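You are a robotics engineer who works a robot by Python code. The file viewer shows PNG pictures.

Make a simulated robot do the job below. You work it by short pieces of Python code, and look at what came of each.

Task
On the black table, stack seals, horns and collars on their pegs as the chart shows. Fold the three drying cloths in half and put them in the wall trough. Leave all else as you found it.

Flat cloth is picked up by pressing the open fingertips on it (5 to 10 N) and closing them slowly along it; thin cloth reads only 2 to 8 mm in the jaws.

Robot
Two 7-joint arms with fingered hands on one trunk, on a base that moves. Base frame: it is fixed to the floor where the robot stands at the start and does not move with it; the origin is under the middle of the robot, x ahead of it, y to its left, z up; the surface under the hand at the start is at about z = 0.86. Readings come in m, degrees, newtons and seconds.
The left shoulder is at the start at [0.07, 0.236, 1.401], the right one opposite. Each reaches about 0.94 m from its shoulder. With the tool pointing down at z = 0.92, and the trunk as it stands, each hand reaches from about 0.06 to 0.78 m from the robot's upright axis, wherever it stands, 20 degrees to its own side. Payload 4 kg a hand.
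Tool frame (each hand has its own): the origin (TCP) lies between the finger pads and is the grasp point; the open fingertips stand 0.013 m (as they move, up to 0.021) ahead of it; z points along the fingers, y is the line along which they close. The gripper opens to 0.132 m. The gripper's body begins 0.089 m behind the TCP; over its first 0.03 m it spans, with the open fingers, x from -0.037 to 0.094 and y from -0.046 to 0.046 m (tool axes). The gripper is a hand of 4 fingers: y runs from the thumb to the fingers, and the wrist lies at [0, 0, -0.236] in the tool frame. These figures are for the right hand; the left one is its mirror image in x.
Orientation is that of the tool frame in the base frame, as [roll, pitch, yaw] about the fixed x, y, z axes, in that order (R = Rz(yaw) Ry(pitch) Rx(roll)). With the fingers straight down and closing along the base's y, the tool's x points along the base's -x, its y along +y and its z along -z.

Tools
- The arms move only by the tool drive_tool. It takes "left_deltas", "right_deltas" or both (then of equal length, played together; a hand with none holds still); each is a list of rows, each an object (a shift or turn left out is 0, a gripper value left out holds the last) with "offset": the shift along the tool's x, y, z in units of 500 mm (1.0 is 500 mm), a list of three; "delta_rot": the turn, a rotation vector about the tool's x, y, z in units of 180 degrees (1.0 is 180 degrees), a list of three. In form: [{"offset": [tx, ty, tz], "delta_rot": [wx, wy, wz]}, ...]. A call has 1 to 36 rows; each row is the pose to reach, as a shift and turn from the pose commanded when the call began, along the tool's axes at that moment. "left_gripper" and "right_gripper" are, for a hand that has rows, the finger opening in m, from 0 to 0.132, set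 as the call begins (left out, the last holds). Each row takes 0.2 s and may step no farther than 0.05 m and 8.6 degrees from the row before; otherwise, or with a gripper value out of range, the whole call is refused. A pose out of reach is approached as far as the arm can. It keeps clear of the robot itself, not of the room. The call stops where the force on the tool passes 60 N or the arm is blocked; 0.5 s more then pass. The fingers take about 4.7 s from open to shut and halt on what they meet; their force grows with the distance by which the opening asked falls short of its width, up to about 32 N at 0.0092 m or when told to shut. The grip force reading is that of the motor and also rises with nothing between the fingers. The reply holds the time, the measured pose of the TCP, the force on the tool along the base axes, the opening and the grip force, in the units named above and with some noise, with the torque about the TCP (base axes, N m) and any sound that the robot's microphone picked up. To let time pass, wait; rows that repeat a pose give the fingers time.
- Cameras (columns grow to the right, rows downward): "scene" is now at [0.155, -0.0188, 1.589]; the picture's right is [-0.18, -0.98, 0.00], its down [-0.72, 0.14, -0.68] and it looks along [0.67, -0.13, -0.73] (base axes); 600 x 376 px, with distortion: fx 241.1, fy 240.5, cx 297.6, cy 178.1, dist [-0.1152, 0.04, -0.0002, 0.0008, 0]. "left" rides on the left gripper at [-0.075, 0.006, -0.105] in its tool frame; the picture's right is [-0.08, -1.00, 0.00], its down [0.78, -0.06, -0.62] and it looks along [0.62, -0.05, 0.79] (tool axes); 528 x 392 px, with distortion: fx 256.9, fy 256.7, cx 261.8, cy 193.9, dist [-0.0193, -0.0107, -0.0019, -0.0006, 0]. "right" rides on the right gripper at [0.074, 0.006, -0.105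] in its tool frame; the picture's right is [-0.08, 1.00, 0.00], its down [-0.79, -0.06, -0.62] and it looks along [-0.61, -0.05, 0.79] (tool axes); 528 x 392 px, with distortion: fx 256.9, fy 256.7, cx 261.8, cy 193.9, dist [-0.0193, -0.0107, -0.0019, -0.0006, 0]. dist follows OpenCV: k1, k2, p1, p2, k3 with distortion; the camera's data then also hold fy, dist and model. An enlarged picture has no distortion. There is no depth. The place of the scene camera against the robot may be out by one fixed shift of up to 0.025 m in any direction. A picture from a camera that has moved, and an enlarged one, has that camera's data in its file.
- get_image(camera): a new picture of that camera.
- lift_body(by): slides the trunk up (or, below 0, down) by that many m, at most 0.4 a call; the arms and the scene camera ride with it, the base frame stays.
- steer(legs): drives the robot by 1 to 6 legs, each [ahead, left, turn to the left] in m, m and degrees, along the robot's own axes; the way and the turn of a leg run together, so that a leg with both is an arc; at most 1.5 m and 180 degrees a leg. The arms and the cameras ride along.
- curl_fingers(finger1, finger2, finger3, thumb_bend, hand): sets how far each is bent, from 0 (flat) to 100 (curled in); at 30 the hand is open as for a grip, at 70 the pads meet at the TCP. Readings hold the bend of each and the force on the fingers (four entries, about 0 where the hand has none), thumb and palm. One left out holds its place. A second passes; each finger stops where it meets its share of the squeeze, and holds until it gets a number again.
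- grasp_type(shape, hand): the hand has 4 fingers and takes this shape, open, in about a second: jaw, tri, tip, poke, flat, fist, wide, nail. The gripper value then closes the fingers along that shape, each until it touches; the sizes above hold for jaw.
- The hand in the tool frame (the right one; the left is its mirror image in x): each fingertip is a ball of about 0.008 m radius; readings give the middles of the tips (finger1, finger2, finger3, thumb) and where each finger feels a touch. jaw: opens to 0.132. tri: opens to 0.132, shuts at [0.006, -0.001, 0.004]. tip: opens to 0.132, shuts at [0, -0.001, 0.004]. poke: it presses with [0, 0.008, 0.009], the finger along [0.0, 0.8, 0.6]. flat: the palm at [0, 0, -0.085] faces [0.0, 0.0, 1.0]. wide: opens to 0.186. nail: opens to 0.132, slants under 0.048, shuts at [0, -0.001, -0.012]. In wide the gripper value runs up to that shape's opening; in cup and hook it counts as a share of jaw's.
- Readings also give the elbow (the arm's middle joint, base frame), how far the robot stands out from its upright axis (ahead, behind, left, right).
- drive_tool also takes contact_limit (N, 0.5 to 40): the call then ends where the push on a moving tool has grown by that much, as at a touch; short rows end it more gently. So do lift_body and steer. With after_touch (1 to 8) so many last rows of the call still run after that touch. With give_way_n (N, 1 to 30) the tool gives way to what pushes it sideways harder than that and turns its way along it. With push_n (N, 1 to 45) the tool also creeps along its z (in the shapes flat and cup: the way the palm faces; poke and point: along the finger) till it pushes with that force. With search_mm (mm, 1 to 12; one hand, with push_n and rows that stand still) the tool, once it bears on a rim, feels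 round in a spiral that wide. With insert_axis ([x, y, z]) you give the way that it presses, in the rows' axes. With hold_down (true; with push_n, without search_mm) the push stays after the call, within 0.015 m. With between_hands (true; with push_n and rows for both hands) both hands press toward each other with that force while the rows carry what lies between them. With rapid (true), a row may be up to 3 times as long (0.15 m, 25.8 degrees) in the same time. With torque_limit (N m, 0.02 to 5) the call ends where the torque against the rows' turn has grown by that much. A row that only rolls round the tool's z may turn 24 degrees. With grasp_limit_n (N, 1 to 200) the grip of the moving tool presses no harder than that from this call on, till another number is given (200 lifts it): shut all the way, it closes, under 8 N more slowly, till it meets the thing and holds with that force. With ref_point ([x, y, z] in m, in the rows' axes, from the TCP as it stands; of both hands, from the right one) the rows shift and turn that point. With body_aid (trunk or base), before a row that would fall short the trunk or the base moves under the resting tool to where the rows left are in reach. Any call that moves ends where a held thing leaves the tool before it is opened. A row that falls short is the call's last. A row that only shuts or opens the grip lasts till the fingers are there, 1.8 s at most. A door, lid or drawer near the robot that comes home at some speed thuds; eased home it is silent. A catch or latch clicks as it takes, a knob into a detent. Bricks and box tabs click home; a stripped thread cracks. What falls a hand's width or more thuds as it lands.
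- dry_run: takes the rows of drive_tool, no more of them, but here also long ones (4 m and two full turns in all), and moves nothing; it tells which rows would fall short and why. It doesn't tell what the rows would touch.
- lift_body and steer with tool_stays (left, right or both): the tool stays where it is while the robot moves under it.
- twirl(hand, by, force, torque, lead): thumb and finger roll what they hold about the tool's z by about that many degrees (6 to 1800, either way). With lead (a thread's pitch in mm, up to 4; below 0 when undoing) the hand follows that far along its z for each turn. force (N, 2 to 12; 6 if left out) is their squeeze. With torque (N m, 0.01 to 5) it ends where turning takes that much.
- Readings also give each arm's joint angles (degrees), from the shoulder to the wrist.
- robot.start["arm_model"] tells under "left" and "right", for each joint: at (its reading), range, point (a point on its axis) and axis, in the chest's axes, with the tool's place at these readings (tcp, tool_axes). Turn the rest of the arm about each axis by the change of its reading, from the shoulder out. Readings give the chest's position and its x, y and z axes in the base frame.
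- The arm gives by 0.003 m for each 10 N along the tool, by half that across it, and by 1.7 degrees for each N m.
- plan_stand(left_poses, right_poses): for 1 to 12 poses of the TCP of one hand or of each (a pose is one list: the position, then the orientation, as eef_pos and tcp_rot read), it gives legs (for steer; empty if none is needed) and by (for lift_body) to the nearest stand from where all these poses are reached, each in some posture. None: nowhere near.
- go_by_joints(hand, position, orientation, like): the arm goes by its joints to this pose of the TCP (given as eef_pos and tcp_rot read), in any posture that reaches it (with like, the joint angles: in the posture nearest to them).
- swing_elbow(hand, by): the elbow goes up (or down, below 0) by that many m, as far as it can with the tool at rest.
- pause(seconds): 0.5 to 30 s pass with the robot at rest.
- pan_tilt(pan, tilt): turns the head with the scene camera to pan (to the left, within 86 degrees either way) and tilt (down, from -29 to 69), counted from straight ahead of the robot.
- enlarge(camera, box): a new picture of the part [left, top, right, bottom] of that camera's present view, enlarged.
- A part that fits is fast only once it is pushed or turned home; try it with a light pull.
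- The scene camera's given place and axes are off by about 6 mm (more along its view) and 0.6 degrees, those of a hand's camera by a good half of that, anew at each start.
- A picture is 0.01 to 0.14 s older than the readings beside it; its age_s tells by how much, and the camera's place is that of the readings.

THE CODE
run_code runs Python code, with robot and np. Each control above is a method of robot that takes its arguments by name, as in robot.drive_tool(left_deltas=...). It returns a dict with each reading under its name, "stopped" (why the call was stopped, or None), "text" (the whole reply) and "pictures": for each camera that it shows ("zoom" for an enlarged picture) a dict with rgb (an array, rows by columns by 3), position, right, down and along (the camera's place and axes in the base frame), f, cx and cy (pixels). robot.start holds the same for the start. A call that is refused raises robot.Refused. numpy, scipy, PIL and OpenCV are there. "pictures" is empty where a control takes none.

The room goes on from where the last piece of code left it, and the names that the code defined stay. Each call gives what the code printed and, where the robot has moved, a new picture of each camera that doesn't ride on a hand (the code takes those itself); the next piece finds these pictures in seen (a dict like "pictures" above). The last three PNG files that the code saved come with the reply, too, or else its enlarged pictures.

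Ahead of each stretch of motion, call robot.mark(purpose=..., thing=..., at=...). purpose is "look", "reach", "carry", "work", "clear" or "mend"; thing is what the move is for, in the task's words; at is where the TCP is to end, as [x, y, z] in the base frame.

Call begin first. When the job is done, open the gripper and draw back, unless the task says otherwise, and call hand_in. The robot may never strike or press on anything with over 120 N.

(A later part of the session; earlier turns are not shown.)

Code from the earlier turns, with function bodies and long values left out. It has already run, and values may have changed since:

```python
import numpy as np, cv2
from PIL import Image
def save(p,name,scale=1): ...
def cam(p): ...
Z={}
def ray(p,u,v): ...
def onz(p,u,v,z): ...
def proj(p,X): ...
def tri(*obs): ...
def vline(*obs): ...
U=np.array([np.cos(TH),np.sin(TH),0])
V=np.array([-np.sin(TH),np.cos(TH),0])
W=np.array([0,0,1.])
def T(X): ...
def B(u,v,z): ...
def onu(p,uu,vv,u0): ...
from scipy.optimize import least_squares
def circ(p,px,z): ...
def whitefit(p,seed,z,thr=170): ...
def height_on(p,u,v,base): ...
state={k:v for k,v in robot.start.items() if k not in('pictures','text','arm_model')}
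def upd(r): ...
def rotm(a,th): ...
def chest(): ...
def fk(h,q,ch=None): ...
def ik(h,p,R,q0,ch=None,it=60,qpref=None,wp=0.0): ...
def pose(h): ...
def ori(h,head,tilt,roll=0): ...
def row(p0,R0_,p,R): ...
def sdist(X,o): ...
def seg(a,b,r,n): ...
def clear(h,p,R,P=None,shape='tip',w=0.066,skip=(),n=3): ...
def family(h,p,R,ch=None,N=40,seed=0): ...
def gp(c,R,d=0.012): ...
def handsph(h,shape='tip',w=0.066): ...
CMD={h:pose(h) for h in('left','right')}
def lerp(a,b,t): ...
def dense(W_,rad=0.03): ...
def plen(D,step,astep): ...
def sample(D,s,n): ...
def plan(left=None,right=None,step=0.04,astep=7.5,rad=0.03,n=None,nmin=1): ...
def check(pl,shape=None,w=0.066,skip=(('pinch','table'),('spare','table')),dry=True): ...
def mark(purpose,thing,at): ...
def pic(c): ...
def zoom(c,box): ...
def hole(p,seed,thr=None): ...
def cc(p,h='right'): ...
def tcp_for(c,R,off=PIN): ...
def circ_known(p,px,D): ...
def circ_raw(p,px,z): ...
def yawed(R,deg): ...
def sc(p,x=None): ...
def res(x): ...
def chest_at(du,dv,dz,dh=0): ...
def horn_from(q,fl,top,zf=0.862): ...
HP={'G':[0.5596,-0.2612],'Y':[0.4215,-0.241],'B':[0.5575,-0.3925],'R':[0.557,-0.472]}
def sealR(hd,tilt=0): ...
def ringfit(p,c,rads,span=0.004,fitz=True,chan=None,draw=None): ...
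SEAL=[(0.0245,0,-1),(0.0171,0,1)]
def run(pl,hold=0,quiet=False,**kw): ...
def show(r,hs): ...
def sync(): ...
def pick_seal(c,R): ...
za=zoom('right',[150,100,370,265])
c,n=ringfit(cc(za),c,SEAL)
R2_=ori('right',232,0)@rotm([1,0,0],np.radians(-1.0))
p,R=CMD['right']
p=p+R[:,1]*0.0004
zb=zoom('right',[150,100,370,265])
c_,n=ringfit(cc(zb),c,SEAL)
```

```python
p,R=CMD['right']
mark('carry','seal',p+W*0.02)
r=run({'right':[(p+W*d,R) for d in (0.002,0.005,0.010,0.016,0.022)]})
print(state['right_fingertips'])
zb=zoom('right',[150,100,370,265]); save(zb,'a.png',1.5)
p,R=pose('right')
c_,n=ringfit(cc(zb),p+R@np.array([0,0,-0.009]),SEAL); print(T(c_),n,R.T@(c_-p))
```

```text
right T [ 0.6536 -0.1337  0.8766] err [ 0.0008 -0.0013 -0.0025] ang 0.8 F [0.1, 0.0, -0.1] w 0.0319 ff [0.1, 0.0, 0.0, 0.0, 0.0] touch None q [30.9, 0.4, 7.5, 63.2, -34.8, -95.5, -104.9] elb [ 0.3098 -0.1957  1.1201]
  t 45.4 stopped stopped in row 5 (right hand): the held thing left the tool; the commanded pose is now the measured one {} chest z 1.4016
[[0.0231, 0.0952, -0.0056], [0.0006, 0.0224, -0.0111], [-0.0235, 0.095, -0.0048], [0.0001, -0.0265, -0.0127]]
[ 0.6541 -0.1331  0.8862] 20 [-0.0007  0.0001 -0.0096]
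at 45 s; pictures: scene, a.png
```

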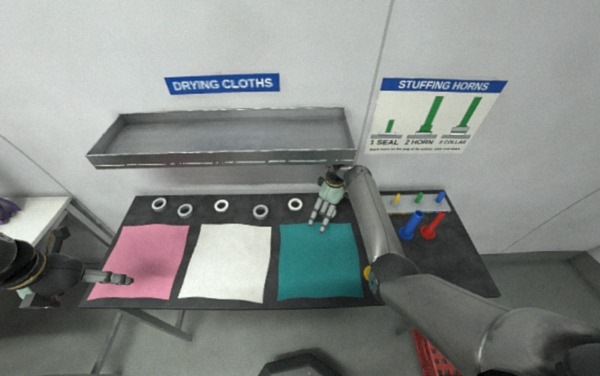

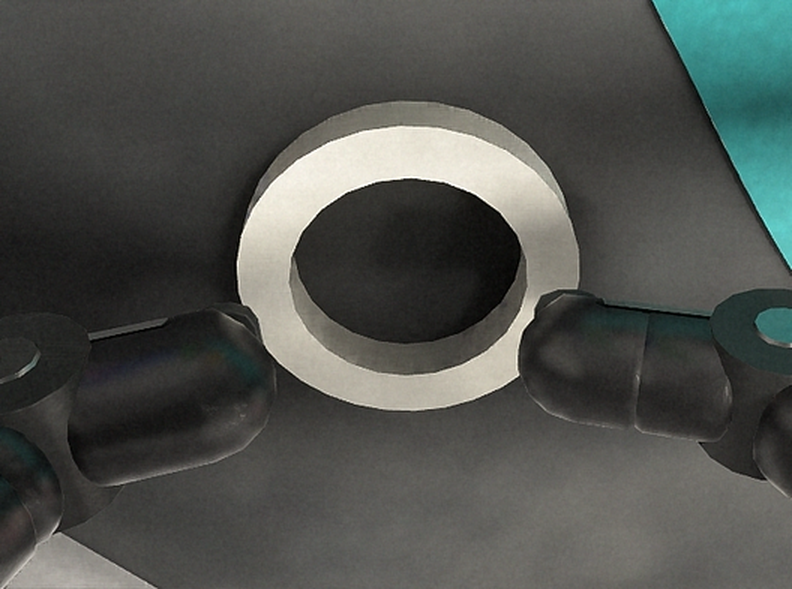

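```python
c,n=ringfit(cc(zb),c,SEAL); print(T(c),n)
R2_=ori('right',232,0)@rotm([1,0,0],np.radians(-1.3))
p=tcp_for(c,R2_,np.array([0,-0.0006,-0.0095]))
mark('mend','seal',p)
r=run({'right':[(p+W*0.017,R2_),(p+W*0.015,R2_),(p+W*0.013,R2_),(p+W*0.012,R2_),(p+W*0.011,R2_)]},right_gripper=0.0505)
print(state['right_fingertips'])
r=run({'right':[(p+W*d,R2_) for d in (0.006,0.003,0,-0.003,-0.006,-0.009)]},contact_limit=6)
r=run({'right':[CMD['right']]*4},push_n=11)
print(state['right_fingertips'])
zb=zoom('right',[170,120,350,255]); save(zb,'a.png',2)
c_,n=ringfit(cc(zb),c,SEAL); print(T(c_),n,pose('right')[1].T@(c_-pose('right')[0]))
```

```text
[ 0.6551 -0.1322  0.8666] 129
right T [ 0.6542 -0.1315  0.8685] err [-0.0002  0.0002  0.0004] ang 0.2 F [0.5, -0.2, -0.2] w 0.0502 ff [0.0, 0.0, 0.0, 0.0, 0.0] touch None q [31.2, 0.8, 7.0, 61.4, -34.5, -93.8, -104.9] elb [ 0.3112 -0.1976  1.1212]
  t 46.8 stopped None {} chest z 1.4016
[[0.0225, 0.103, -0.0123], [-0.0001, 0.0329, -0.0084], [-0.0231, 0.1033, -0.0121], [-0.0001, -0.035, -0.0112]]
right T [ 0.6552 -0.133   0.8567] err [ 0.0007 -0.0013  0.0086] ang 0.3 F [0.2, 0.2, 1.7] w 0.0502 ff [0.0, 0.0, 0.0, 0.0, 1.7] touch [None, None, None, [0.0013, -0.0286, -0.0012]] q [31.4, 1.7, 5.7, 59.1, -34.0, -91.4, -104.5] elb [ 0.3127 -0.2022  1.122 ]
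  t 48.5 stopped stopped in row 6 (right hand): the force on the tool changed by as much as was asked; the commanded pose now lies on the row's line, as far along as the tool got {} chest z 1.4016
right T [ 0.6554 -0.1327  0.856 ] err [ 0.0002  0.0003 -0.0007] ang 0.3 F [-2.1, -2.4, 12.7] w 0.0499 ff [0.1, 4.1, 0.0, 0.0, 8.5] touch [None, [0.0008, 0.0298, -0.0016], None, [0.0011, -0.0293, -0.0023]] q [31.5, 1.9, 5.2, 58.7, -33.8, -90.8, -104.3] elb [ 0.3139 -0.2032  1.1219]
  t 49.5 stopped None {} chest z 1.4019
[[0.0225, 0.103, -0.0123], [0.0001, 0.0336, -0.0107], [-0.0231, 0.1033, -0.0121], [0.0005, -0.0344, -0.0115]]
[ 0.6549 -0.1324  0.8663] 140 [ 0.      0.0007 -0.0103]
at 50 s; pictures: scene, a.png
```

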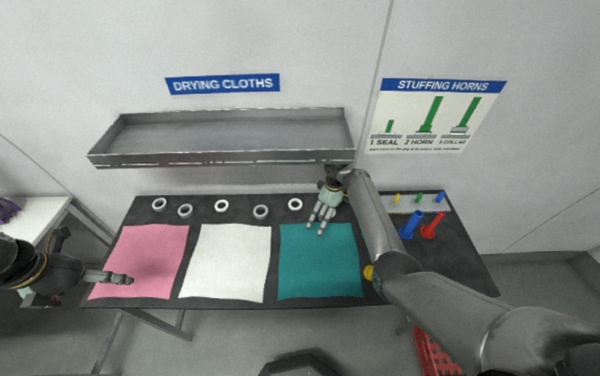

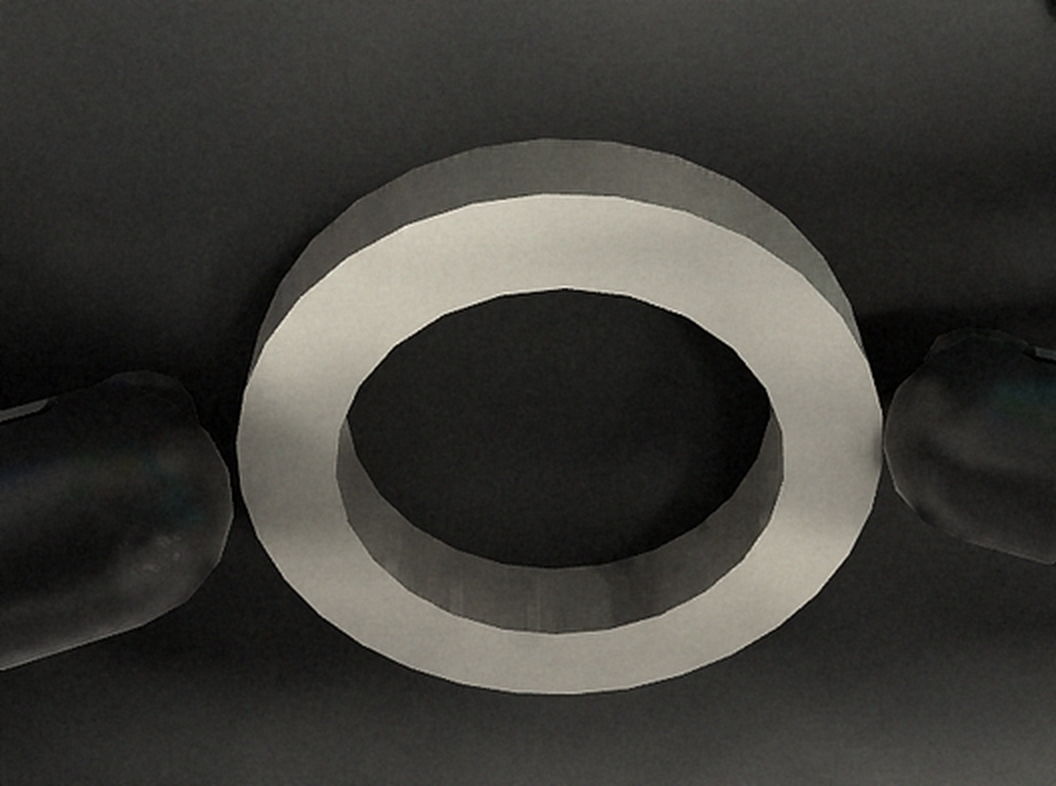

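```python
r=run({'right':[CMD['right']]*3},push_n=11,right_gripper=0.0,grasp_limit_n=5)
print(state['right_fingertips'])
zb=zoom('right',[170,120,350,255]); save(zb,'a.png',2)
c_,n=ringfit(cc(zb),c,SEAL); print(T(c_),n,pose('right')[1].T@(c_-pose('right')[0]))
```

```text
right T [ 0.6561 -0.1325  0.8542] err [ 0.0008  0.0002 -0.0018] ang 0.5 F [-1.1, -1.2, 12.7] w 0.0425 ff [0.0, 5.1, 0.1, 0.0, 11.5] touch [None, [0.001, 0.0229, -0.0099], None, [-0.0002, -0.0286, -0.0066]] q [31.9, 1.9, 5.6, 57.7, -33.8, -90.5, -104.6] elb [ 0.316  -0.2028  1.1241]
  t 51.0 stopped None {} chest z 1.4018
[[0.0233, 0.0996, -0.0082], [0.0003, 0.0297, -0.0114], [-0.0238, 0.0988, -0.0087], [-0.0002, -0.0328, -0.0134]]
[ 0.6575 -0.1338  0.8663] 130 [ 0.0002 -0.0016 -0.0121]
at 51 s; pictures: scene, a.png
```

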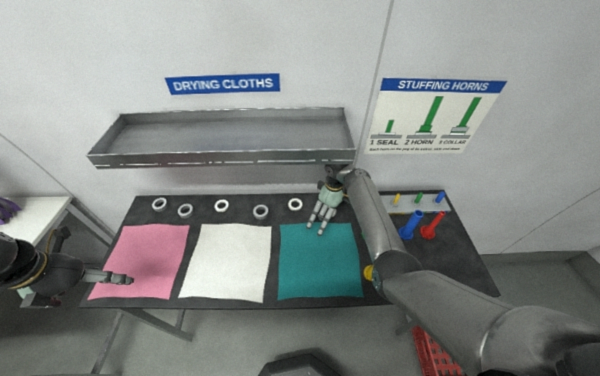

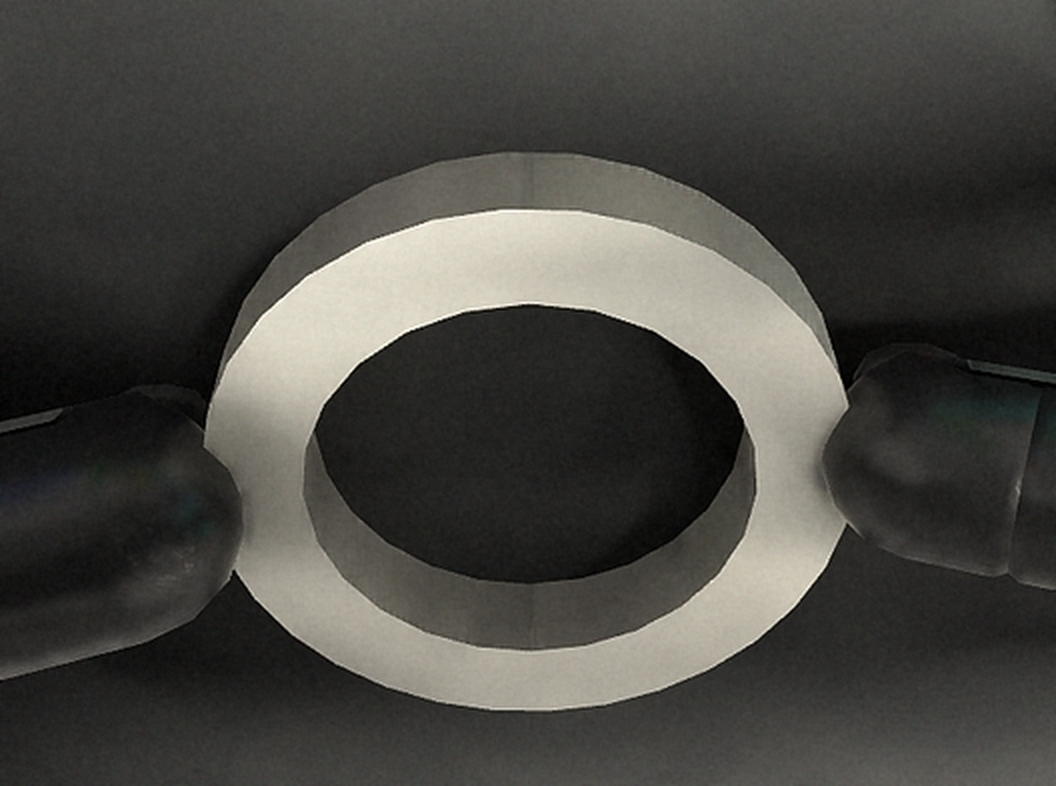

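```python
p,R=CMD['right']
mark('carry','seal',p+W*0.02)
r=run({'right':[(p+W*d,R) for d in (0.001,0.003,0.005,0.008,0.012,0.018)]},grasp_limit_n=4)
print(state['right_fingertips'])
zb=zoom('right',[170,120,350,255]); save(zb,'a.png',1.5)
p,R=pose('right')
c_,n=ringfit(cc(zb),p+R@np.array([0,-0.001,-0.011]),SEAL); print(T(c_),n,R.T@(c_-p))
```

```text
right T [ 0.654  -0.1315  0.8662] err [-0.0022  0.001  -0.006 ] ang 0.4 F [0.1, 0.1, -0.5] w 0.0454 ff [0.0, 5.3, 0.0, 0.1, 5.1] touch [None, [0.0001, 0.0232, -0.0106], None, [-0.0008, -0.025, -0.0098]] q [31.5, 0.8, 7.4, 60.5, -35.0, -93.6, -104.5] elb [ 0.3128 -0.1973  1.1219]
  t 52.7 stopped None {} chest z 1.4017
[[0.0237, 0.0888, -0.002], [0.0003, 0.0297, -0.0114], [-0.023, 0.0888, -0.0021], [0.0003, -0.033, -0.0122]]
[ 0.6555 -0.1323  0.8768] 128 [-0.0003 -0.0014 -0.0107]
at 53 s; pictures: scene, a.png
```

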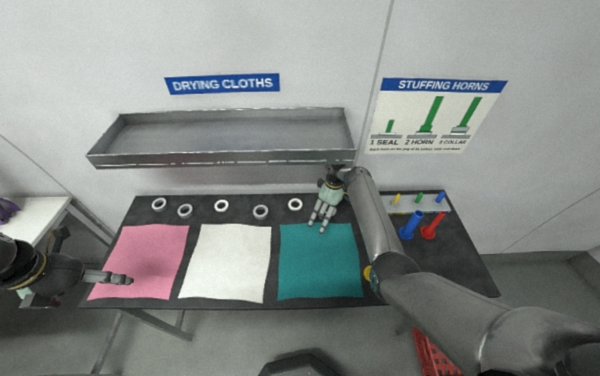

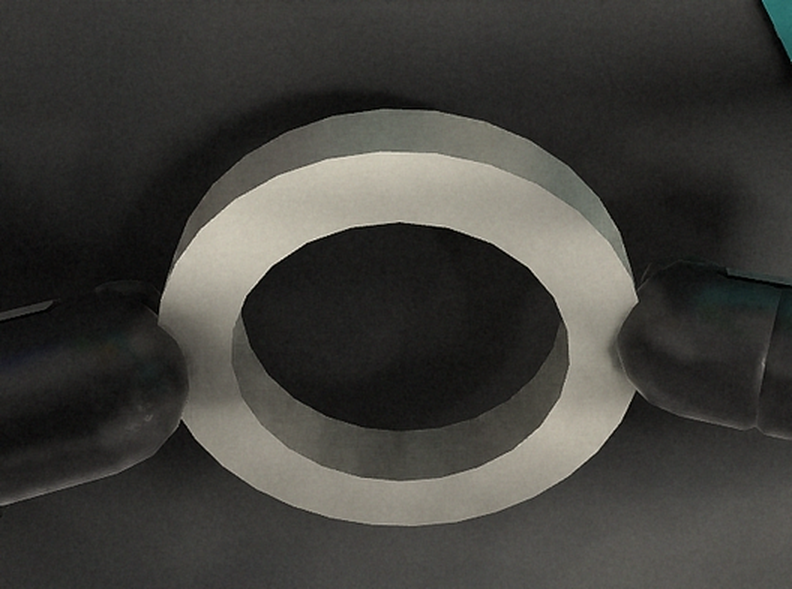

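```python
_hs=handsph
def handsph(h,shape='tip',w=0.066):
    if shape!='nail': return _hs(h,shape,w)
    S=_hs('right','tip',w); y=w/2+0.008
    def fing(s): return seg([0,s*y,-0.011],[0,s*(y+0.022),-0.017],0.009,3)+seg([0,s*(y+0.022),-0.017],[0,s*(y+0.036),-0.045],0.011,3)+seg([0,s*(y+0.036),-0.045],[0,s*0.025,-0.088],0.011,4)
    S['pinch']=np.array(fing(1)+fing(-1))
    S['spare']=np.vstack([S['spare']]+[np.array(seg([x,0.089,-0.002],[x,0.062,-0.045],0.009,5)) for x in(-0.023,0.023)])
    if h=='left':
        for v in S.values(): v[:,0]*=-1
    return S
RINGN=R.T@(c_-p)
PEG={'R':B(0.675,-0.2972,0.871),'Y':B(0.6755,-0.382,0.871),'G':B(0.676,-0.4665,0.871),'B':B(0.676,-0.552,0.871)}
p,R=CMD['right']; Rb=yawed(R,-2)
cB=PEG['B']+W*0.009
pl=plan(right=[(p+W*0.016,R),(B(0.676,-0.212,0.886),R),(B(0.682,-0.232,0.948),R),(B(0.682,-0.50,0.948),Rb),(tcp_for(cB+W*0.070,Rb,RINGN),Rb),(tcp_for(cB+W*0.018,Rb,RINGN),Rb)],step=0.03,rad=0.018)
check(pl,w=0.045)
for p_,R_ in pl['right']: print(T(p_),clear('right',p_,R_,None,w=0.045,skip=(('pinch','table'),('spare','table'))))
```

```text
right 19 rows; ikerr 0.019 q [  50.   33.   25.   20.   -1.  -78. -170.] elbow [ 0.3696 -0.3784  1.239 ] [((0.008, 7), ('spare', 'hG')), ((0.009, 1), ('fore', 'trough')), ((0.009, 1), ('wrist', 'trough')), ((0.009, 12), ('spare', 'hB')), ((0.009, 16), ('pinch', 'pB'))]
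['right hand would fall short: row 18, 19 (row 18: joint 7 at its end (1 is at the shoulder); short by 0.012 m and 0.0 degrees; the last pose is in reach with the trunk moved by -0.05 m; with body_aid the robot looks for a place from which the rows are in reach)']
[ 0.6551 -0.1358  0.8804] [(0.011, 'wrist', 'trough'), (0.045, 'body', 'wall'), (0.051, 'body', 'trough')]
[ 0.6628 -0.1637  0.8837] [(0.009, 'wrist', 'trough'), (0.035, 'cam', 'hG'), (0.037, 'body', 'wall')]
[ 0.6705 -0.1918  0.885 ] [(0.021, 'wrist', 'trough'), (0.028, 'cam', 'hG'), (0.029, 'body', 'wall')]
[ 0.677  -0.2154  0.898 ] [(0.023, 'body', 'wall'), (0.031, 'wrist', 'trough'), (0.033, 'wrist', 'wall')]
[ 0.6798 -0.2247  0.9255] [(0.02, 'body', 'wall'), (0.03, 'wrist', 'wall'), (0.032, 'wrist', 'trough')]
[ 0.6819 -0.2421  0.947 ] [(0.018, 'body', 'wall'), (0.028, 'wrist', 'wall'), (0.033, 'pinch', 'pR')]
[ 0.682  -0.2713  0.948 ] [(0.017, 'pinch', 'pR'), (0.018, 'body', 'wall'), (0.023, 'spare', 'hG')]
[ 0.682  -0.3005  0.948 ] [(0.008, 'spare', 'hG'), (0.01, 'pinch', 'pR'), (0.018, 'body', 'wall')]
[ 0.682  -0.3297  0.948 ] [(0.008, 'pinch', 'pR'), (0.016, 'spare', 'hG'), (0.018, 'body', 'wall')]
[ 0.682 -0.359  0.948] [(0.014, 'pinch', 'pY'), (0.018, 'body', 'wall'), (0.028, 'wrist', 'wall')]
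[ 0.682  -0.3882  0.948 ] [(0.006, 'pinch', 'pY'), (0.018, 'body', 'wall'), (0.028, 'wrist', 'wall')]
[ 0.682  -0.4175  0.948 ] [(0.008, 'pinch', 'pY'), (0.015, 'spare', 'hB'), (0.018, 'body', 'wall')]
[ 0.682  -0.4467  0.948 ] [(0.009, 'spare', 'hB'), (0.013, 'pinch', 'pG'), (0.018, 'body', 'wall')]
[ 0.682  -0.4759  0.948 ] [(0.004, 'pinch', 'pG'), (0.018, 'body', 'wall'), (0.025, 'spare', 'hB')]
[ 0.6809 -0.5051  0.9468] [(0.008, 'pinch', 'pG'), (0.017, 'spare', 'hR'), (0.019, 'body', 'wall')]
[ 0.677  -0.5337  0.9423] [(0.004, 'pinch', 'pB'), (0.014, 'spare', 'hR'), (0.023, 'body', 'wall')]
[ 0.6745 -0.5511  0.9225] [(0.008, 'pinch', 'pB'), (0.023, 'spare', 'hR'), (0.025, 'body', 'wall')]
[ 0.6745 -0.5512  0.8991] [(0.008, 'pinch', 'pB'), (0.023, 'spare', 'hR'), (0.025, 'body', 'wall')]
[ 0.6745 -0.5512  0.8874] [(0.008, 'pinch', 'pB'), (0.023, 'spare', 'hR'), (0.023, 'spare', 'pG')]
at 53 s; pictures: scene
```

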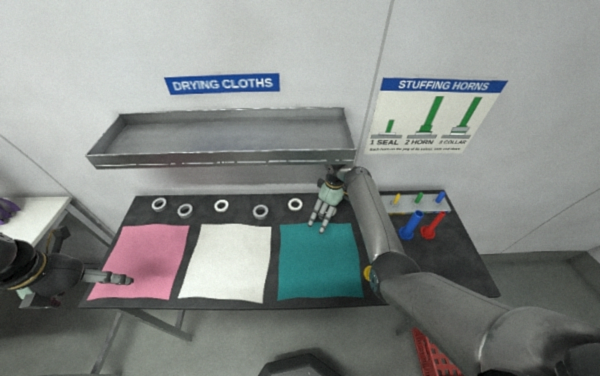

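```python
def sim(h,ps,ch,q=None,shape=None,w=0.045,verbose=False):
    q=np.array(state[h+'_joint angles']) if q is None else q; worst={}; bad=0; qs=[]
    for i,(p,R) in enumerate(ps):
        q,e,a,P=ik(h,p,R,q,ch); bad=max(bad,e+np.radians(a)*0.3); qs.append(q)
        for d,k,nm in clear(h,p,R,P,shape or state[h+'_shape'],w,(('pinch','table'),('spare','table')),40):
            if k in('fore','upper') and d<worst.get((k,nm),(9,))[0]: worst[(k,nm)]=(d,i)
    qs=np.array(qs)
    print(' err %.3f'%bad,'min',np.round(qs.min(0)),'max',np.round(qs.max(0)),sorted([(v,k) for k,v in worst.items()])[:4])
    return q
p,R=CMD['right']; Rb=yawed(R,-1)
way=[(p+W*0.014,R),(B(0.676,-0.212,0.884),R),(B(0.682,-0.232,0.953),R),(B(0.682,-0.51,0.953),Rb),(tcp_for(cB+W*0.078,Rb,RINGN),Rb),(tcp_for(cB+W*0.018,Rb,RINGN),Rb)]
pl=plan(right=way,step=0.03,rad=0.016)
for dz in (-0.04,-0.06,-0.08):
    print(dz); sim('right',[CMD['right']]+pl['right']+[(tcp_for(cB,Rb,RINGN),Rb)],chest_at(0,0,dz))
    sim('right',[CMD['right'],(B(0.67,-0.07,0.875),Rb),(B(0.687,-0.012,0.875),Rb),(B(0.687,-0.012,0.855),Rb)],chest_at(0,0,dz))
```

```text
-0.04
 err 0.005 min [  33.   -2.   11.   12.  -43. -112. -171.] max [  58.   37.   34.   67.   -0.  -77. -105.] [((0.011, 1), ('fore', 'trough')), ((0.028, 6), ('fore', 'wall')), ((0.072, 0), ('fore', 'hY')), ((0.078, 3), ('fore', 'hG'))]
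 err 0.000 min [  33.   -6.   -5.   40.  -37. -100. -105.] max [ 46.  -1.  11.  65. -26. -87. -98.] [((0.007, 2), ('fore', 'trough')), ((0.023, 2), ('fore', 'wall')), ((0.072, 0), ('fore', 'hY')), ((0.082, 0), ('fore', 'hG'))]
-0.06
 err 0.000 min [  33.   -3.   13.   12.  -42. -115. -155.] max [  57.   37.   35.   69.  -17.  -78. -105.] [((0.011, 1), ('fore', 'trough')), ((0.028, 6), ('fore', 'wall')), ((0.061, 3), ('fore', 'hY')), ((0.071, 3), ('fore', 'hG'))]
 err 0.000 min [  33.   -6.   -3.   44.  -38. -104. -105.] max [ 45.  -3.  13.  68. -28. -91. -97.] [((0.015, 2), ('fore', 'trough')), ((0.023, 2), ('fore', 'wall')), ((0.062, 0), ('fore', 'hY')), ((0.078, 0), ('fore', 'hG'))]
-0.08
 err 0.002 min [  34.   -5.   11.   28.  -40. -115. -165.] max [  50.   33.   26.   75.   -0.  -88. -105.] [((0.011, 1), ('fore', 'trough')), ((0.027, 7), ('fore', 'wall')), ((0.05, 3), ('fore', 'hY')), ((0.053, 7), ('upper', 'hY'))]
 err 0.000 min [  34.   -7.   -1.   47.  -39. -107. -105.] max [ 45.  -4.  15.  70. -30. -95. -97.] [((0.016, 1), ('fore', 'trough')), ((0.023, 2), ('fore', 'wall')), ((0.054, 0), ('fore', 'hY')), ((0.074, 0), ('fore', 'hG'))]
at 53 s; pictures: none, as the robot has not moved
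```

```python
Rb=CMD['right'][1]
def route(pts,R): 
    out=[]
    for a,b in zip(pts[:-1],pts[1:]):
        n=max(1,int(np.linalg.norm(np.array(a)-b)/0.07)); out+=[(B(*(np.array(a)+(np.array(b)-a)*t)),R) for t in np.linspace(0,1,n+1)[1:]]
    return out
rt=route([(0.654,-0.13,0.87),(0.676,-0.212,0.884),(0.682,-0.232,0.953),(0.676,-0.552,0.953),(0.676,-0.552,0.868),(0.676,-0.552,0.953),(0.682,-0.232,0.953),(0.676,-0.212,0.884),(0.686,0.258,0.88),(0.686,0.258,0.855)],Rb)
for du,dv,dz in [(0.08,0.05,-0.06),(0.10,0.06,-0.05),(0.10,0.08,-0.07),(0.12,0.07,-0.05),(0.13,0.08,-0.04),(0.14,0.09,-0.06),(0.16,0.09,-0.03)]:
    print(du,dv,dz); sim('right',rt,chest_at(du,dv,dz))
```

```text
0.08 0.05 -0.06
 err 0.040 min [  20.  -23.  -22.   21.  -46. -115. -172.] max [ 58.  32.  40.  94.  16. -81. -73.] [((-0.029, 18), ('fore', 'trough')), ((0.025, 17), ('fore', 'wall')), ((0.026, 2), ('upper', 'hY')), ((0.031, 12), ('fore', 'hY'))]
0.1 0.06 -0.05
 err 0.040 min [  17.  -23.  -20.   36.  -46. -115. -172.] max [ 45.  32.  43.  98.   6. -86. -95.] [((0.001, 18), ('fore', 'trough')), ((0.024, 18), ('fore', 'wall')), ((0.027, 2), ('upper', 'hY')), ((0.034, 2), ('fore', 'hY'))]
0.1 0.08 -0.07
 err 0.058 min [  18.  -21.  -21.   46.  -26. -115. -172.] max [  40.   34.   43.   99.    4.  -93. -103.] [((0.007, 13), ('fore', 'trough')), ((0.015, 3), ('upper', 'hY')), ((0.021, 2), ('fore', 'hY')), ((0.024, 18), ('fore', 'wall'))]
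0.12 0.07 -0.05
 err 0.048 min [  14.  -22.  -23.   48.  -41. -115. -172.] max [  38.   31.   47.  102.    3.  -91. -101.] [((0.007, 13), ('fore', 'trough')), ((0.019, 9), ('upper', 'hY')), ((0.024, 18), ('fore', 'wall')), ((0.032, 9), ('fore', 'hY'))]
0.13 0.08 -0.04
 err 0.041 min [  11.  -21.  -27.   51.  -47. -115. -172.] max [  34.   32.   49.  103.   12.  -92. -112.] [((0.007, 13), ('fore', 'trough')), ((0.024, 18), ('fore', 'wall')), ((0.026, 3), ('upper', 'hY')), ((0.036, 10), ('fore', 'hY'))]
0.14 0.09 -0.06
 err 0.063 min [  10.  -19.  -26.   54.  -22. -115. -172.] max [  32.   32.   51.  107.   12.  -97. -105.] [((0.006, 3), ('upper', 'hY')), ((0.007, 13), ('fore', 'trough')), ((0.017, 2), ('fore', 'hY')), ((0.024, 18), ('fore', 'wall'))]
0.16 0.09 -0.03
 err 0.040 min [   7.  -18.  -28.   54.  -48. -115. -172.] max [  28.   31.   54.  108.    3.  -94. -103.] [((0.007, 13), ('fore', 'trough')), ((0.024, 18), ('fore', 'wall')), ((0.026, 3), ('upper', 'hY')), ((0.039, 3), ('fore', 'hY'))]
at 53 s; pictures: none, as the robot has not moved
```

```python
rtA=route([(0.654,-0.13,0.87),(0.676,-0.212,0.884),(0.682,-0.232,0.953),(0.676,-0.552,0.953),(0.676,-0.552,0.868),(0.676,-0.552,0.953),(0.682,-0.232,0.953),(0.676,-0.212,0.884),(0.687,-0.012,0.878),(0.687,-0.012,0.855)],Rb)
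for du,dv,dz in [(0.04,0,-0.04),(0.05,0,0),(0.06,0,0),(0.07,0,0),(0.085,0,0),(0.06,0,-0.02)]:
    print(du,dv,dz); sim('right',rtA,chest_at(du,dv,dz))
rtB=route([(0.654,-0.13,0.87),(0.686,0.258,0.88),(0.686,0.258,0.855),(0.686,0.258,0.88),(0.676,-0.212,0.884),(0.682,-0.232,0.953),(0.676,-0.382,0.953),(0.676,-0.382,0.868)],Rb)
for du,dv,dz in [(0.07,0.17,0),(0.07,0.2,0),(0.085,0.2,0),(0.07,0.18,-0.03)]:
    print('B',du,dv,dz); sim('right',rtB,chest_at(du,dv,dz))
```

```text
0.04 0 -0.04
 err 0.000 min [  27.   -7.   -6.   39.  -43. -115. -157.] max [  40.   31.   37.   83.  -10.  -89. -111.] [((0.01, 13), ('fore', 'trough')), ((0.023, 14), ('fore', 'wall')), ((0.053, 12), ('fore', 'hY')), ((0.059, 2), ('upper', 'hY'))]
0.05 0 0
 err 0.000 min [  27.   -5.   -7.   26.  -60. -115. -143.] max [ 41.  36.  45.  78. -33. -77. -83.] [((0.004, 14), ('fore', 'trough')), ((0.023, 14), ('fore', 'wall')), ((0.08, 0), ('fore', 'hG')), ((0.08, 0), ('fore', 'hY'))]
0.06 0 0
 err 0.000 min [  25.   -6.   -5.   31.  -57. -115. -141.] max [ 38.  34.  46.  81. -36. -80. -89.] [((0.01, 13), ('fore', 'trough')), ((0.023, 14), ('fore', 'wall')), ((0.076, 0), ('fore', 'hY')), ((0.078, 0), ('fore', 'hG'))]
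0.07 0 0
 err 0.000 min [  23.   -7.   -5.   36.  -56. -115. -140.] max [ 37.  33.  48.  84. -33. -82. -93.] [((0.01, 13), ('fore', 'trough')), ((0.023, 14), ('fore', 'wall')), ((0.073, 0), ('fore', 'hY')), ((0.076, 0), ('fore', 'hG'))]
0.085 0 0
 err 0.000 min [  20.   -7.   -6.   45.  -45. -115. -145.] max [ 33.  30.  48.  89. -27. -87. -98.] [((0.01, 13), ('fore', 'trough')), ((0.023, 14), ('fore', 'wall')), ((0.067, 12), ('fore', 'hY')), ((0.073, 0), ('fore', 'hG'))]
0.06 0 -0.02
 err 0.000 min [  24.   -7.   -6.   41.  -43. -115. -149.] max [  37.   31.   43.   85.  -18.  -87. -106.] [((0.01, 13), ('fore', 'trough')), ((0.023, 14), ('fore', 'wall')), ((0.06, 12), ('fore', 'hY')), ((0.066, 2), ('upper', 'hY'))]
B 0.07 0.17 0
 err 0.000 min [  21.  -12.  -15.   34.  -53. -113. -137.] max [ 40.  34.  47.  79. -25. -81. -88.] [((-0.004, 4), ('fore', 'trough')), ((0.024, 4), ('fore', 'wall')), ((0.085, 12), ('fore', 'hG')), ((0.096, 16), ('fore', 'hB'))]
B 0.07 0.2 0
 err 0.000 min [  21.  -10.  -12.   24.  -53. -111. -145.] max [ 40.  38.  47.  78. -28. -76. -89.] [((0.003, 4), ('fore', 'trough')), ((0.024, 4), ('fore', 'wall')), ((0.088, 12), ('fore', 'hG')), ((0.103, 16), ('fore', 'hB'))]
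B 0.085 0.2 0
 err 0.000 min [  19.  -10.  -12.   32.  -53. -113. -141.] max [ 36.  37.  50.  82. -30. -80. -88.] [((0.007, 11), ('fore', 'trough')), ((0.024, 4), ('fore', 'wall')), ((0.085, 12), ('fore', 'hG')), ((0.098, 16), ('fore', 'hB'))]
B 0.07 0.18 -0.03
 err 0.000 min [  22.  -13.  -12.   43.  -50. -115. -146.] max [ 38.  32.  45.  83. -30. -89. -87.] [((0.007, 11), ('fore', 'trough')), ((0.024, 4), ('fore', 'wall')), ((0.077, 12), ('fore', 'hG')), ((0.085, 16), ('fore', 'hB'))]
at 53 s; pictures: none, as the robot has not moved
```

```python
def step(du,dv,dh=0,**kw):
    hd=np.radians(state['robot x, y, heading'][2]); d=U*du+V*dv
    a=d[0]*np.cos(hd)+d[1]*np.sin(hd); l=-d[0]*np.sin(hd)+d[1]*np.cos(hd)
    r=upd(robot.steer(legs=[[float(a),float(l),float(dh)]],**kw)); show(r,['left','right']); sync()
    b=state['robot x, y, heading']; print('base',T([b[0],b[1],0]),b[2]); return r
p,R=CMD['right']
mark('carry','seal',tcp_for(cB,Rb,RINGN))
r=run({'right':[(p+W*0.005,R),(p+W*0.011,R)]},quiet=True)
r=step(0.08,0,tool_stays='right')
p,R=CMD['right']; Rb=ori('right',231,0)@rotm([1,0,0],np.radians(-1.3))
way=[(B(0.676,-0.212,0.882),Rb),(B(0.682,-0.232,0.953),Rb),(B(0.682,-0.51,0.953),Rb),(tcp_for(cB+W*0.078,Rb,RINGN),Rb),(tcp_for(cB+W*0.020,Rb,RINGN),Rb)]
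pl=plan(right=way,step=0.03,rad=0.016); check(pl,w=0.045)
zb=zoom('right',[170,120,350,255]); save(zb,'a.png',1.5)
```

```text
left T [0.4191 0.4599 1.0507] err [0.0785 0.0006 0.0003] ang 0.1 F [0.0, 0.3, 0.0] w 0.1318 ff [0.0, 0.1, 0.0, 0.1, 0.0] touch None q [116.9, 80.7, -127.6, 125.7, -72.8, -8.5, -137.3] elb [0.1368 0.591  1.421 ]
right T [ 0.6537 -0.131   0.8775] err [-0.0006  0.0011 -0.0003] ang 0.1 F [0.4, -0.6, -0.4] w 0.0454 ff [0.1, 5.3, 0.0, 0.1, 5.1] touch [None, [0.0006, 0.0232, -0.0112], None, [-0.0009, -0.0254, -0.0101]] q [17.8, -6.3, 13.7, 83.4, -40.6, -103.9, -104.2] elb [ 0.3145 -0.1695  1.0819]
  t 55.9 stopped None {} chest z 1.4018
base [0.0802 0.     0.    ] 0.1
right 19 rows; ikerr 0.000 q [  31.   30.   40.   46.  -40.  -90. -139.] elbow [ 0.3829 -0.3812  1.1658] [((0.008, 7), ('spare', 'hG')), ((0.009, 17), ('pinch', 'pB')), ((0.011, 11), ('spare', 'hB')), ((0.012, 0), ('fore', 'trough')), ((0.012, 5), ('pinch', 'wall'))]
['every row is in reach']
at 56 s; pictures: scene, a.png
```

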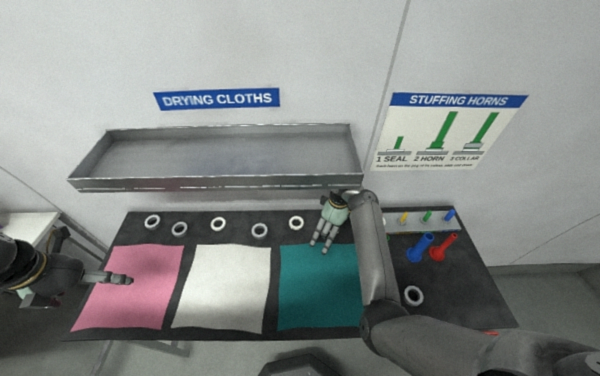

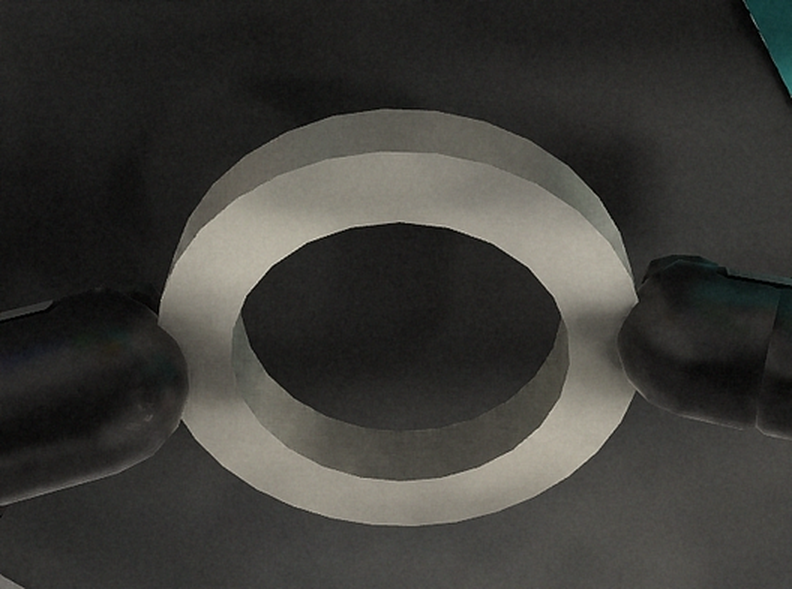

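```python
Z['k1']=zoom('scene',[380,200,480,315]); save(Z['k1'],'b.png',2)
q=sc(Z['k1'])
im=Z['k1']['rgb'].copy()
for X in [PEG[k]+W*0.055 for k in 'YGB']+[B(*HP[k],0.979) for k in 'BR']:
    x=proj(q,X)[0]; cv2.circle(im,(int(round(x[0])),int(round(x[1]))),2,(255,0,255),-1)
Image.fromarray(im).resize((1200,754),Image.LANCZOS).save('b.png')
```

```text
at 56 s; pictures: b.png
```

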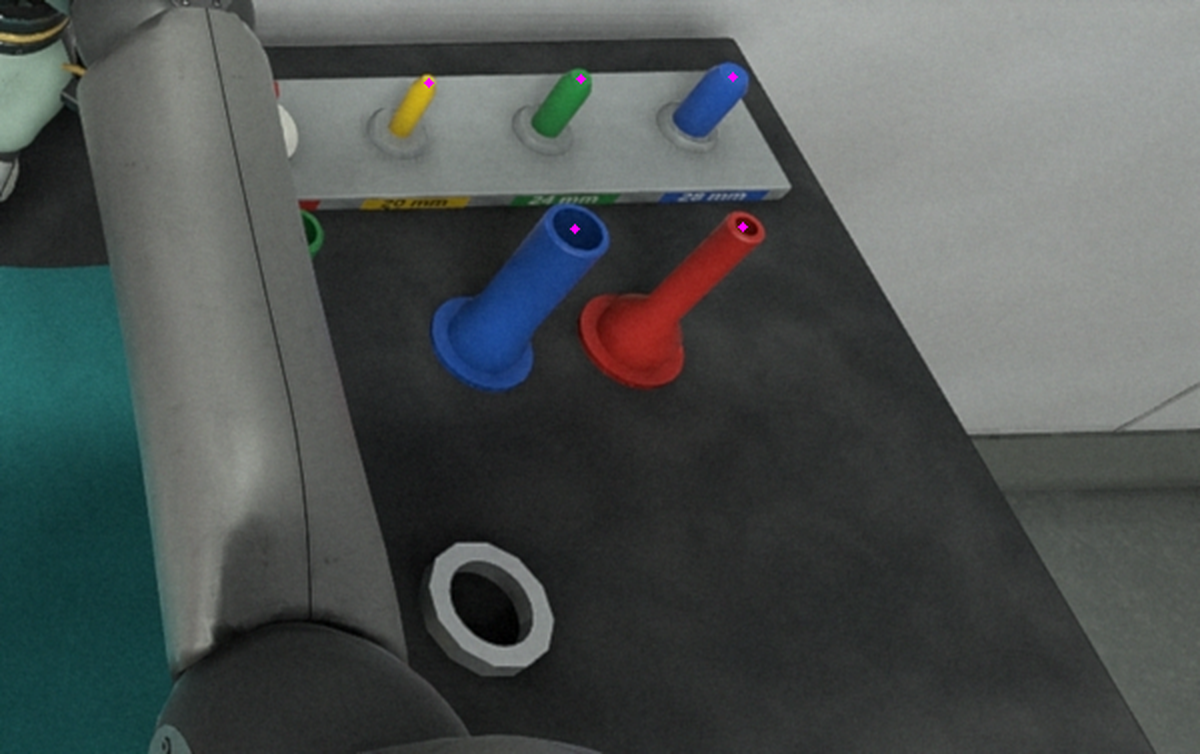

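```python
mark('carry','seal',tcp_for(cB,Rb,RINGN))
r=run(pl)
def look_peg(pegc,RINGN,name='a.png'):
    zb=zoom('right',[170,105,350,240]); p,R=pose('right'); q=cc(zb)
    c_,n=ringfit(q,p+R@RINGN,SEAL); print('ring',T(c_),n,R.T@(c_-p))
    im=cv2.resize(zb['rgb'],None,fx=2,fy=2,interpolation=cv2.INTER_CUBIC)
    ang=np.linspace(0,2*np.pi,48,endpoint=False); E=np.c_[np.cos(ang),np.sin(ang),0*ang]
    for X in list(pegc+W*0.004+0.0142*E)+[pegc+W*z_ for z_ in np.linspace(0.004,0.055,8)]:
        x=proj(q,X)[0]; cv2.circle(im,(int(round(2*x[0]+.5)),int(round(2*x[1]+.5))),1,(255,0,255),-1)
    Image.fromarray(im).save(name); return zb,c_
zb,c_=look_peg(PEG['B'],RINGN)
```

```text
right T [ 0.6745 -0.5514  0.8898] err [-0.     -0.0002  0.0004] ang 0.2 F [0.5, -0.1, -0.6] w 0.0454 ff [0.0, 5.3, 0.0, 0.0, 5.2] touch [None, [-0.0001, 0.0228, -0.011], None, [-0.0011, -0.0248, -0.0099]] q [30.0, 29.1, 41.2, 49.1, -42.4, -91.1, -138.2] elb [ 0.3814 -0.3786  1.159 ]
  t 60.8 stopped None {} chest z 1.4017
ring [ 0.6763 -0.5519  0.8998] 83 [-0.0007 -0.0015 -0.0101]
at 61 s; pictures: scene, a.png
```

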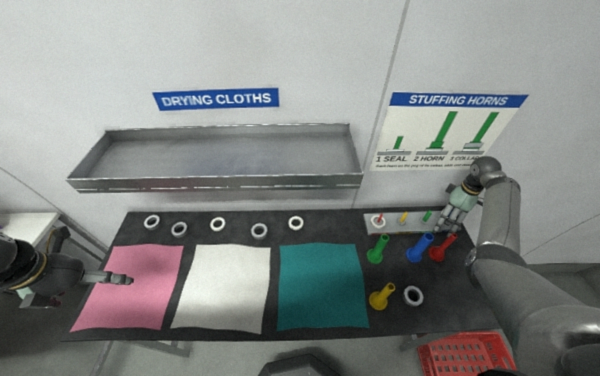

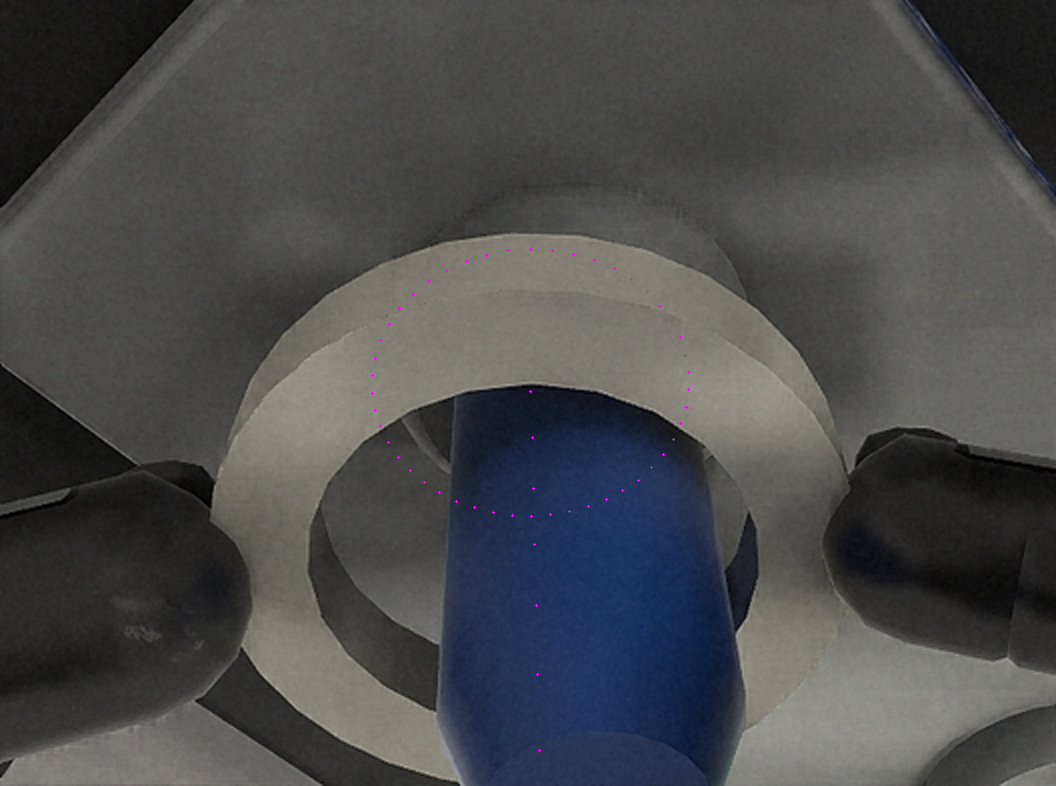

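```python
q=cc(zb)
def circ_fixed(p,px,z,r):
    P=np.array([onz(p,u,v,z)[:2] for u,v in px])
    s=least_squares(lambda x:np.linalg.norm(P-x,axis=1)-r,circ_raw(p,px,z)[0][:2]); return np.r_[s.x,z],np.abs(s.fun).max()
for z_ in (0.869,0.871,0.873):
    print(circ(q,np.array([(585,186),(745,295),(470,215),(403,418),(450,472),(690,222)])/2,z_))
print(circ(q,np.array([(597,732),(490,783),(706,783),(540,744),(660,745)])/2,0.926))
Rf=pic('right'); save(Rf,'a.png',2)
```

```text
(array([ 0.6735, -0.5491,  0.869 ]), np.float64(0.0346), 0.0001)
(array([ 0.6727, -0.5501,  0.871 ]), np.float64(0.034), 0.0001)
(array([ 0.672 , -0.5511,  0.873 ]), np.float64(0.0334), 0.0001)
(array([ 0.6722, -0.5511,  0.926 ]), np.float64(0.0143), 0.0001)
at 61 s; pictures: a.png
```

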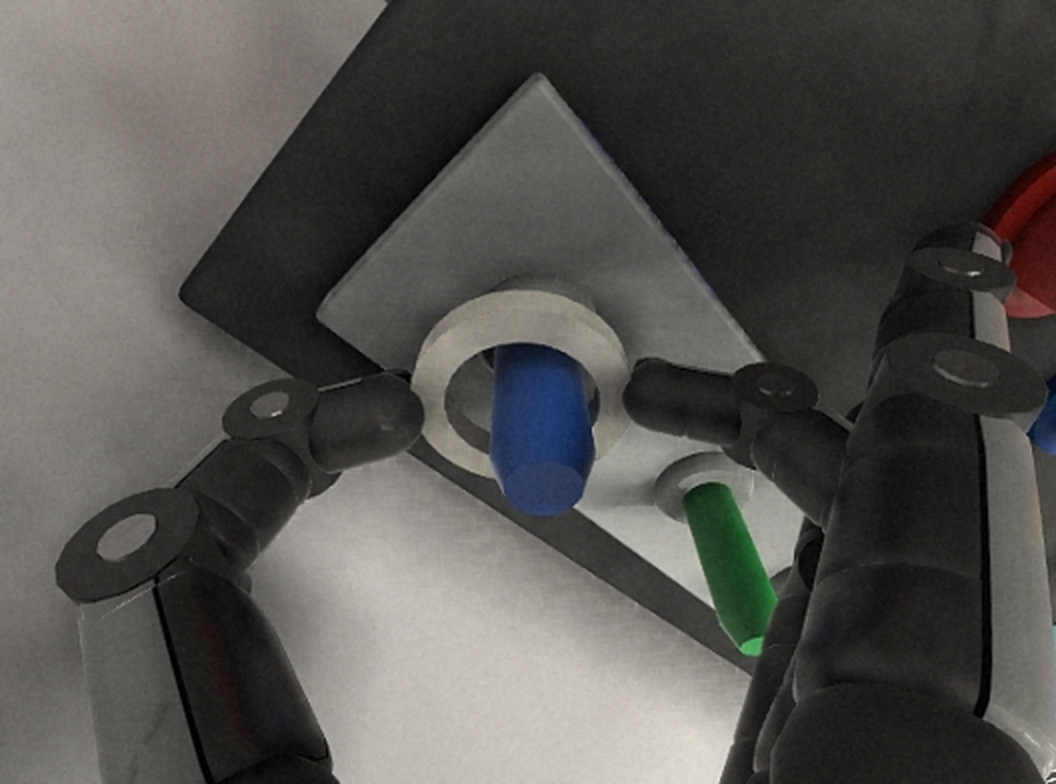

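```python
PEG['B']=B(0.6727,-0.5502,0.871)
print('green',T(onz(cc(Rf),752/2,647/2,0.926)),T(onz(cc(Rf),708/2,497/2,0.875)))
def set_seal(pegc,c_):
    p,R=CMD['right']; d=pegc-c_; d[2]=0; p1=p+d
    zt=p[2]-(c_[2]-0.880)
    mark('carry','seal',np.r_[p1[:2],zt])
    zs=[p[2]-0.003]+list(np.arange(zt+0.009,zt-0.0075,-0.004))
    r=run({'right':[(np.r_[p1[:2],z_],R) for z_ in zs]},contact_limit=2.5)
    zc=zoom('right',[170,120,350,255]); save(zc,'a.png',1.5)
    p,R=pose('right'); c2_,n=ringfit(cc(zc),p+R@RINGN,SEAL); print('ring',T(c2_),n,R.T@(c2_-p))
set_seal(PEG['B'],c_)
```

```text
green [ 0.6751 -0.4666  0.926 ] [ 0.673  -0.4635  0.875 ]
right T [ 0.6714 -0.5494  0.871 ] err [0.0006 0.0003 0.008 ] ang 0.0 F [-0.6, -0.6, 0.4] w 0.0454 ff [0.0, 5.5, 0.1, 0.1, 5.3] touch [None, [-0.0002, 0.0234, -0.0108], None, [-0.0009, -0.0246, -0.0097]] q [29.0, 29.6, 39.3, 46.8, -41.4, -87.7, -138.2] elb [ 0.3775 -0.3813  1.1581]
  t 62.6 stopped stopped in row 6 (right hand): the force on the tool changed by as much as was asked; the commanded pose now lies on the row's line, as far along as the tool got {} chest z 1.4017
ring [ 0.6735 -0.5499  0.8813] 76 [-0.0009 -0.0018 -0.0103]
at 63 s; pictures: scene, a.png
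```

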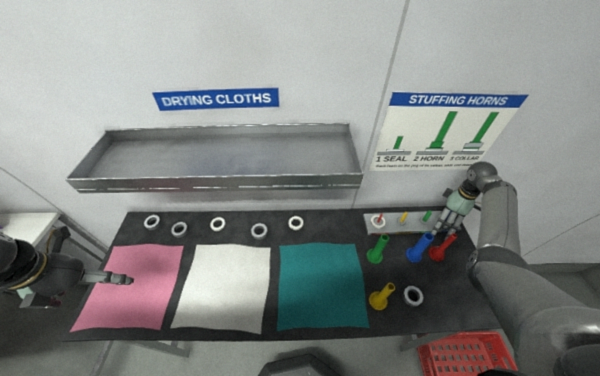

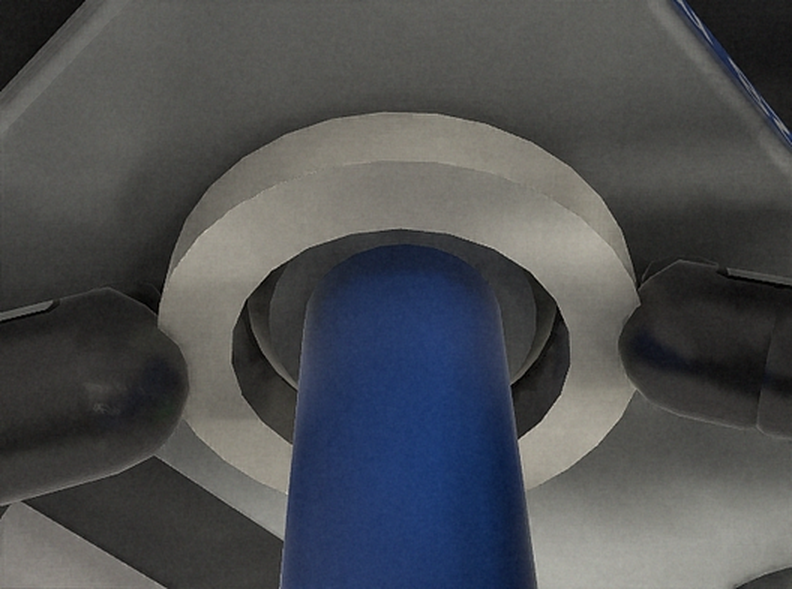

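```python
p,R=CMD['right']
c3=B(0.687,-0.0123,0.8666)
R3_=ori('right',222,0)@rotm([1,0,0],np.radians(-1.3))
NOFF=np.array([0,-0.0006,-0.0095])
mark('clear','seal',p+W*0.08)
r=run({'right':[(p+W*0.0005,R),(p+W*0.001,R)]},right_gripper=0.0505)
print(state['right_fingertips'])
p,R=CMD['right']
way=[(np.r_[p[:2],0.953],R),(B(0.682,-0.50,0.953),R3_),(B(0.682,-0.232,0.953),R3_),(B(0.678,-0.212,0.878),R3_),(tcp_for(c3+W*0.016,R3_,NOFF),R3_)]
pl=plan(right=way,step=0.036,rad=0.016); check(pl,w=0.05)
```

```text
right T [ 0.6716 -0.549   0.8721] err [0.0002 0.0003 0.0001] ang 0.1 F [0.2, -0.2, 1.4] w 0.048 ff [0.0, 0.0, 0.0, 0.0, 1.6] touch [None, None, None, [-0.0017, -0.0281, 0.0004]] q [28.9, 29.4, 39.5, 47.2, -41.6, -87.9, -138.0] elb [ 0.3767 -0.3815  1.157 ]
  t 63.9 stopped None {} chest z 1.4018
[[0.0225, 0.0864, 0.001], [0.0008, 0.0308, -0.0098], [-0.023, 0.0862, 0.0009], [-0.0003, -0.0346, -0.0097]]
right 20 rows; ikerr 0.000 q [ 28.  -7.  -4.  65. -33. -96. -84.] elbow [ 0.3663 -0.1496  1.1131] [((0.008, 0), ('pinch', 'pB')), ((0.012, 2), ('spare', 'hR')), ((0.013, 18), ('pinch', 'wall')), ((0.015, 14), ('fore', 'trough')), ((0.015, 14), ('wrist', 'trough'))]
['every row is in reach']
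at 64 s; pictures: scene
```

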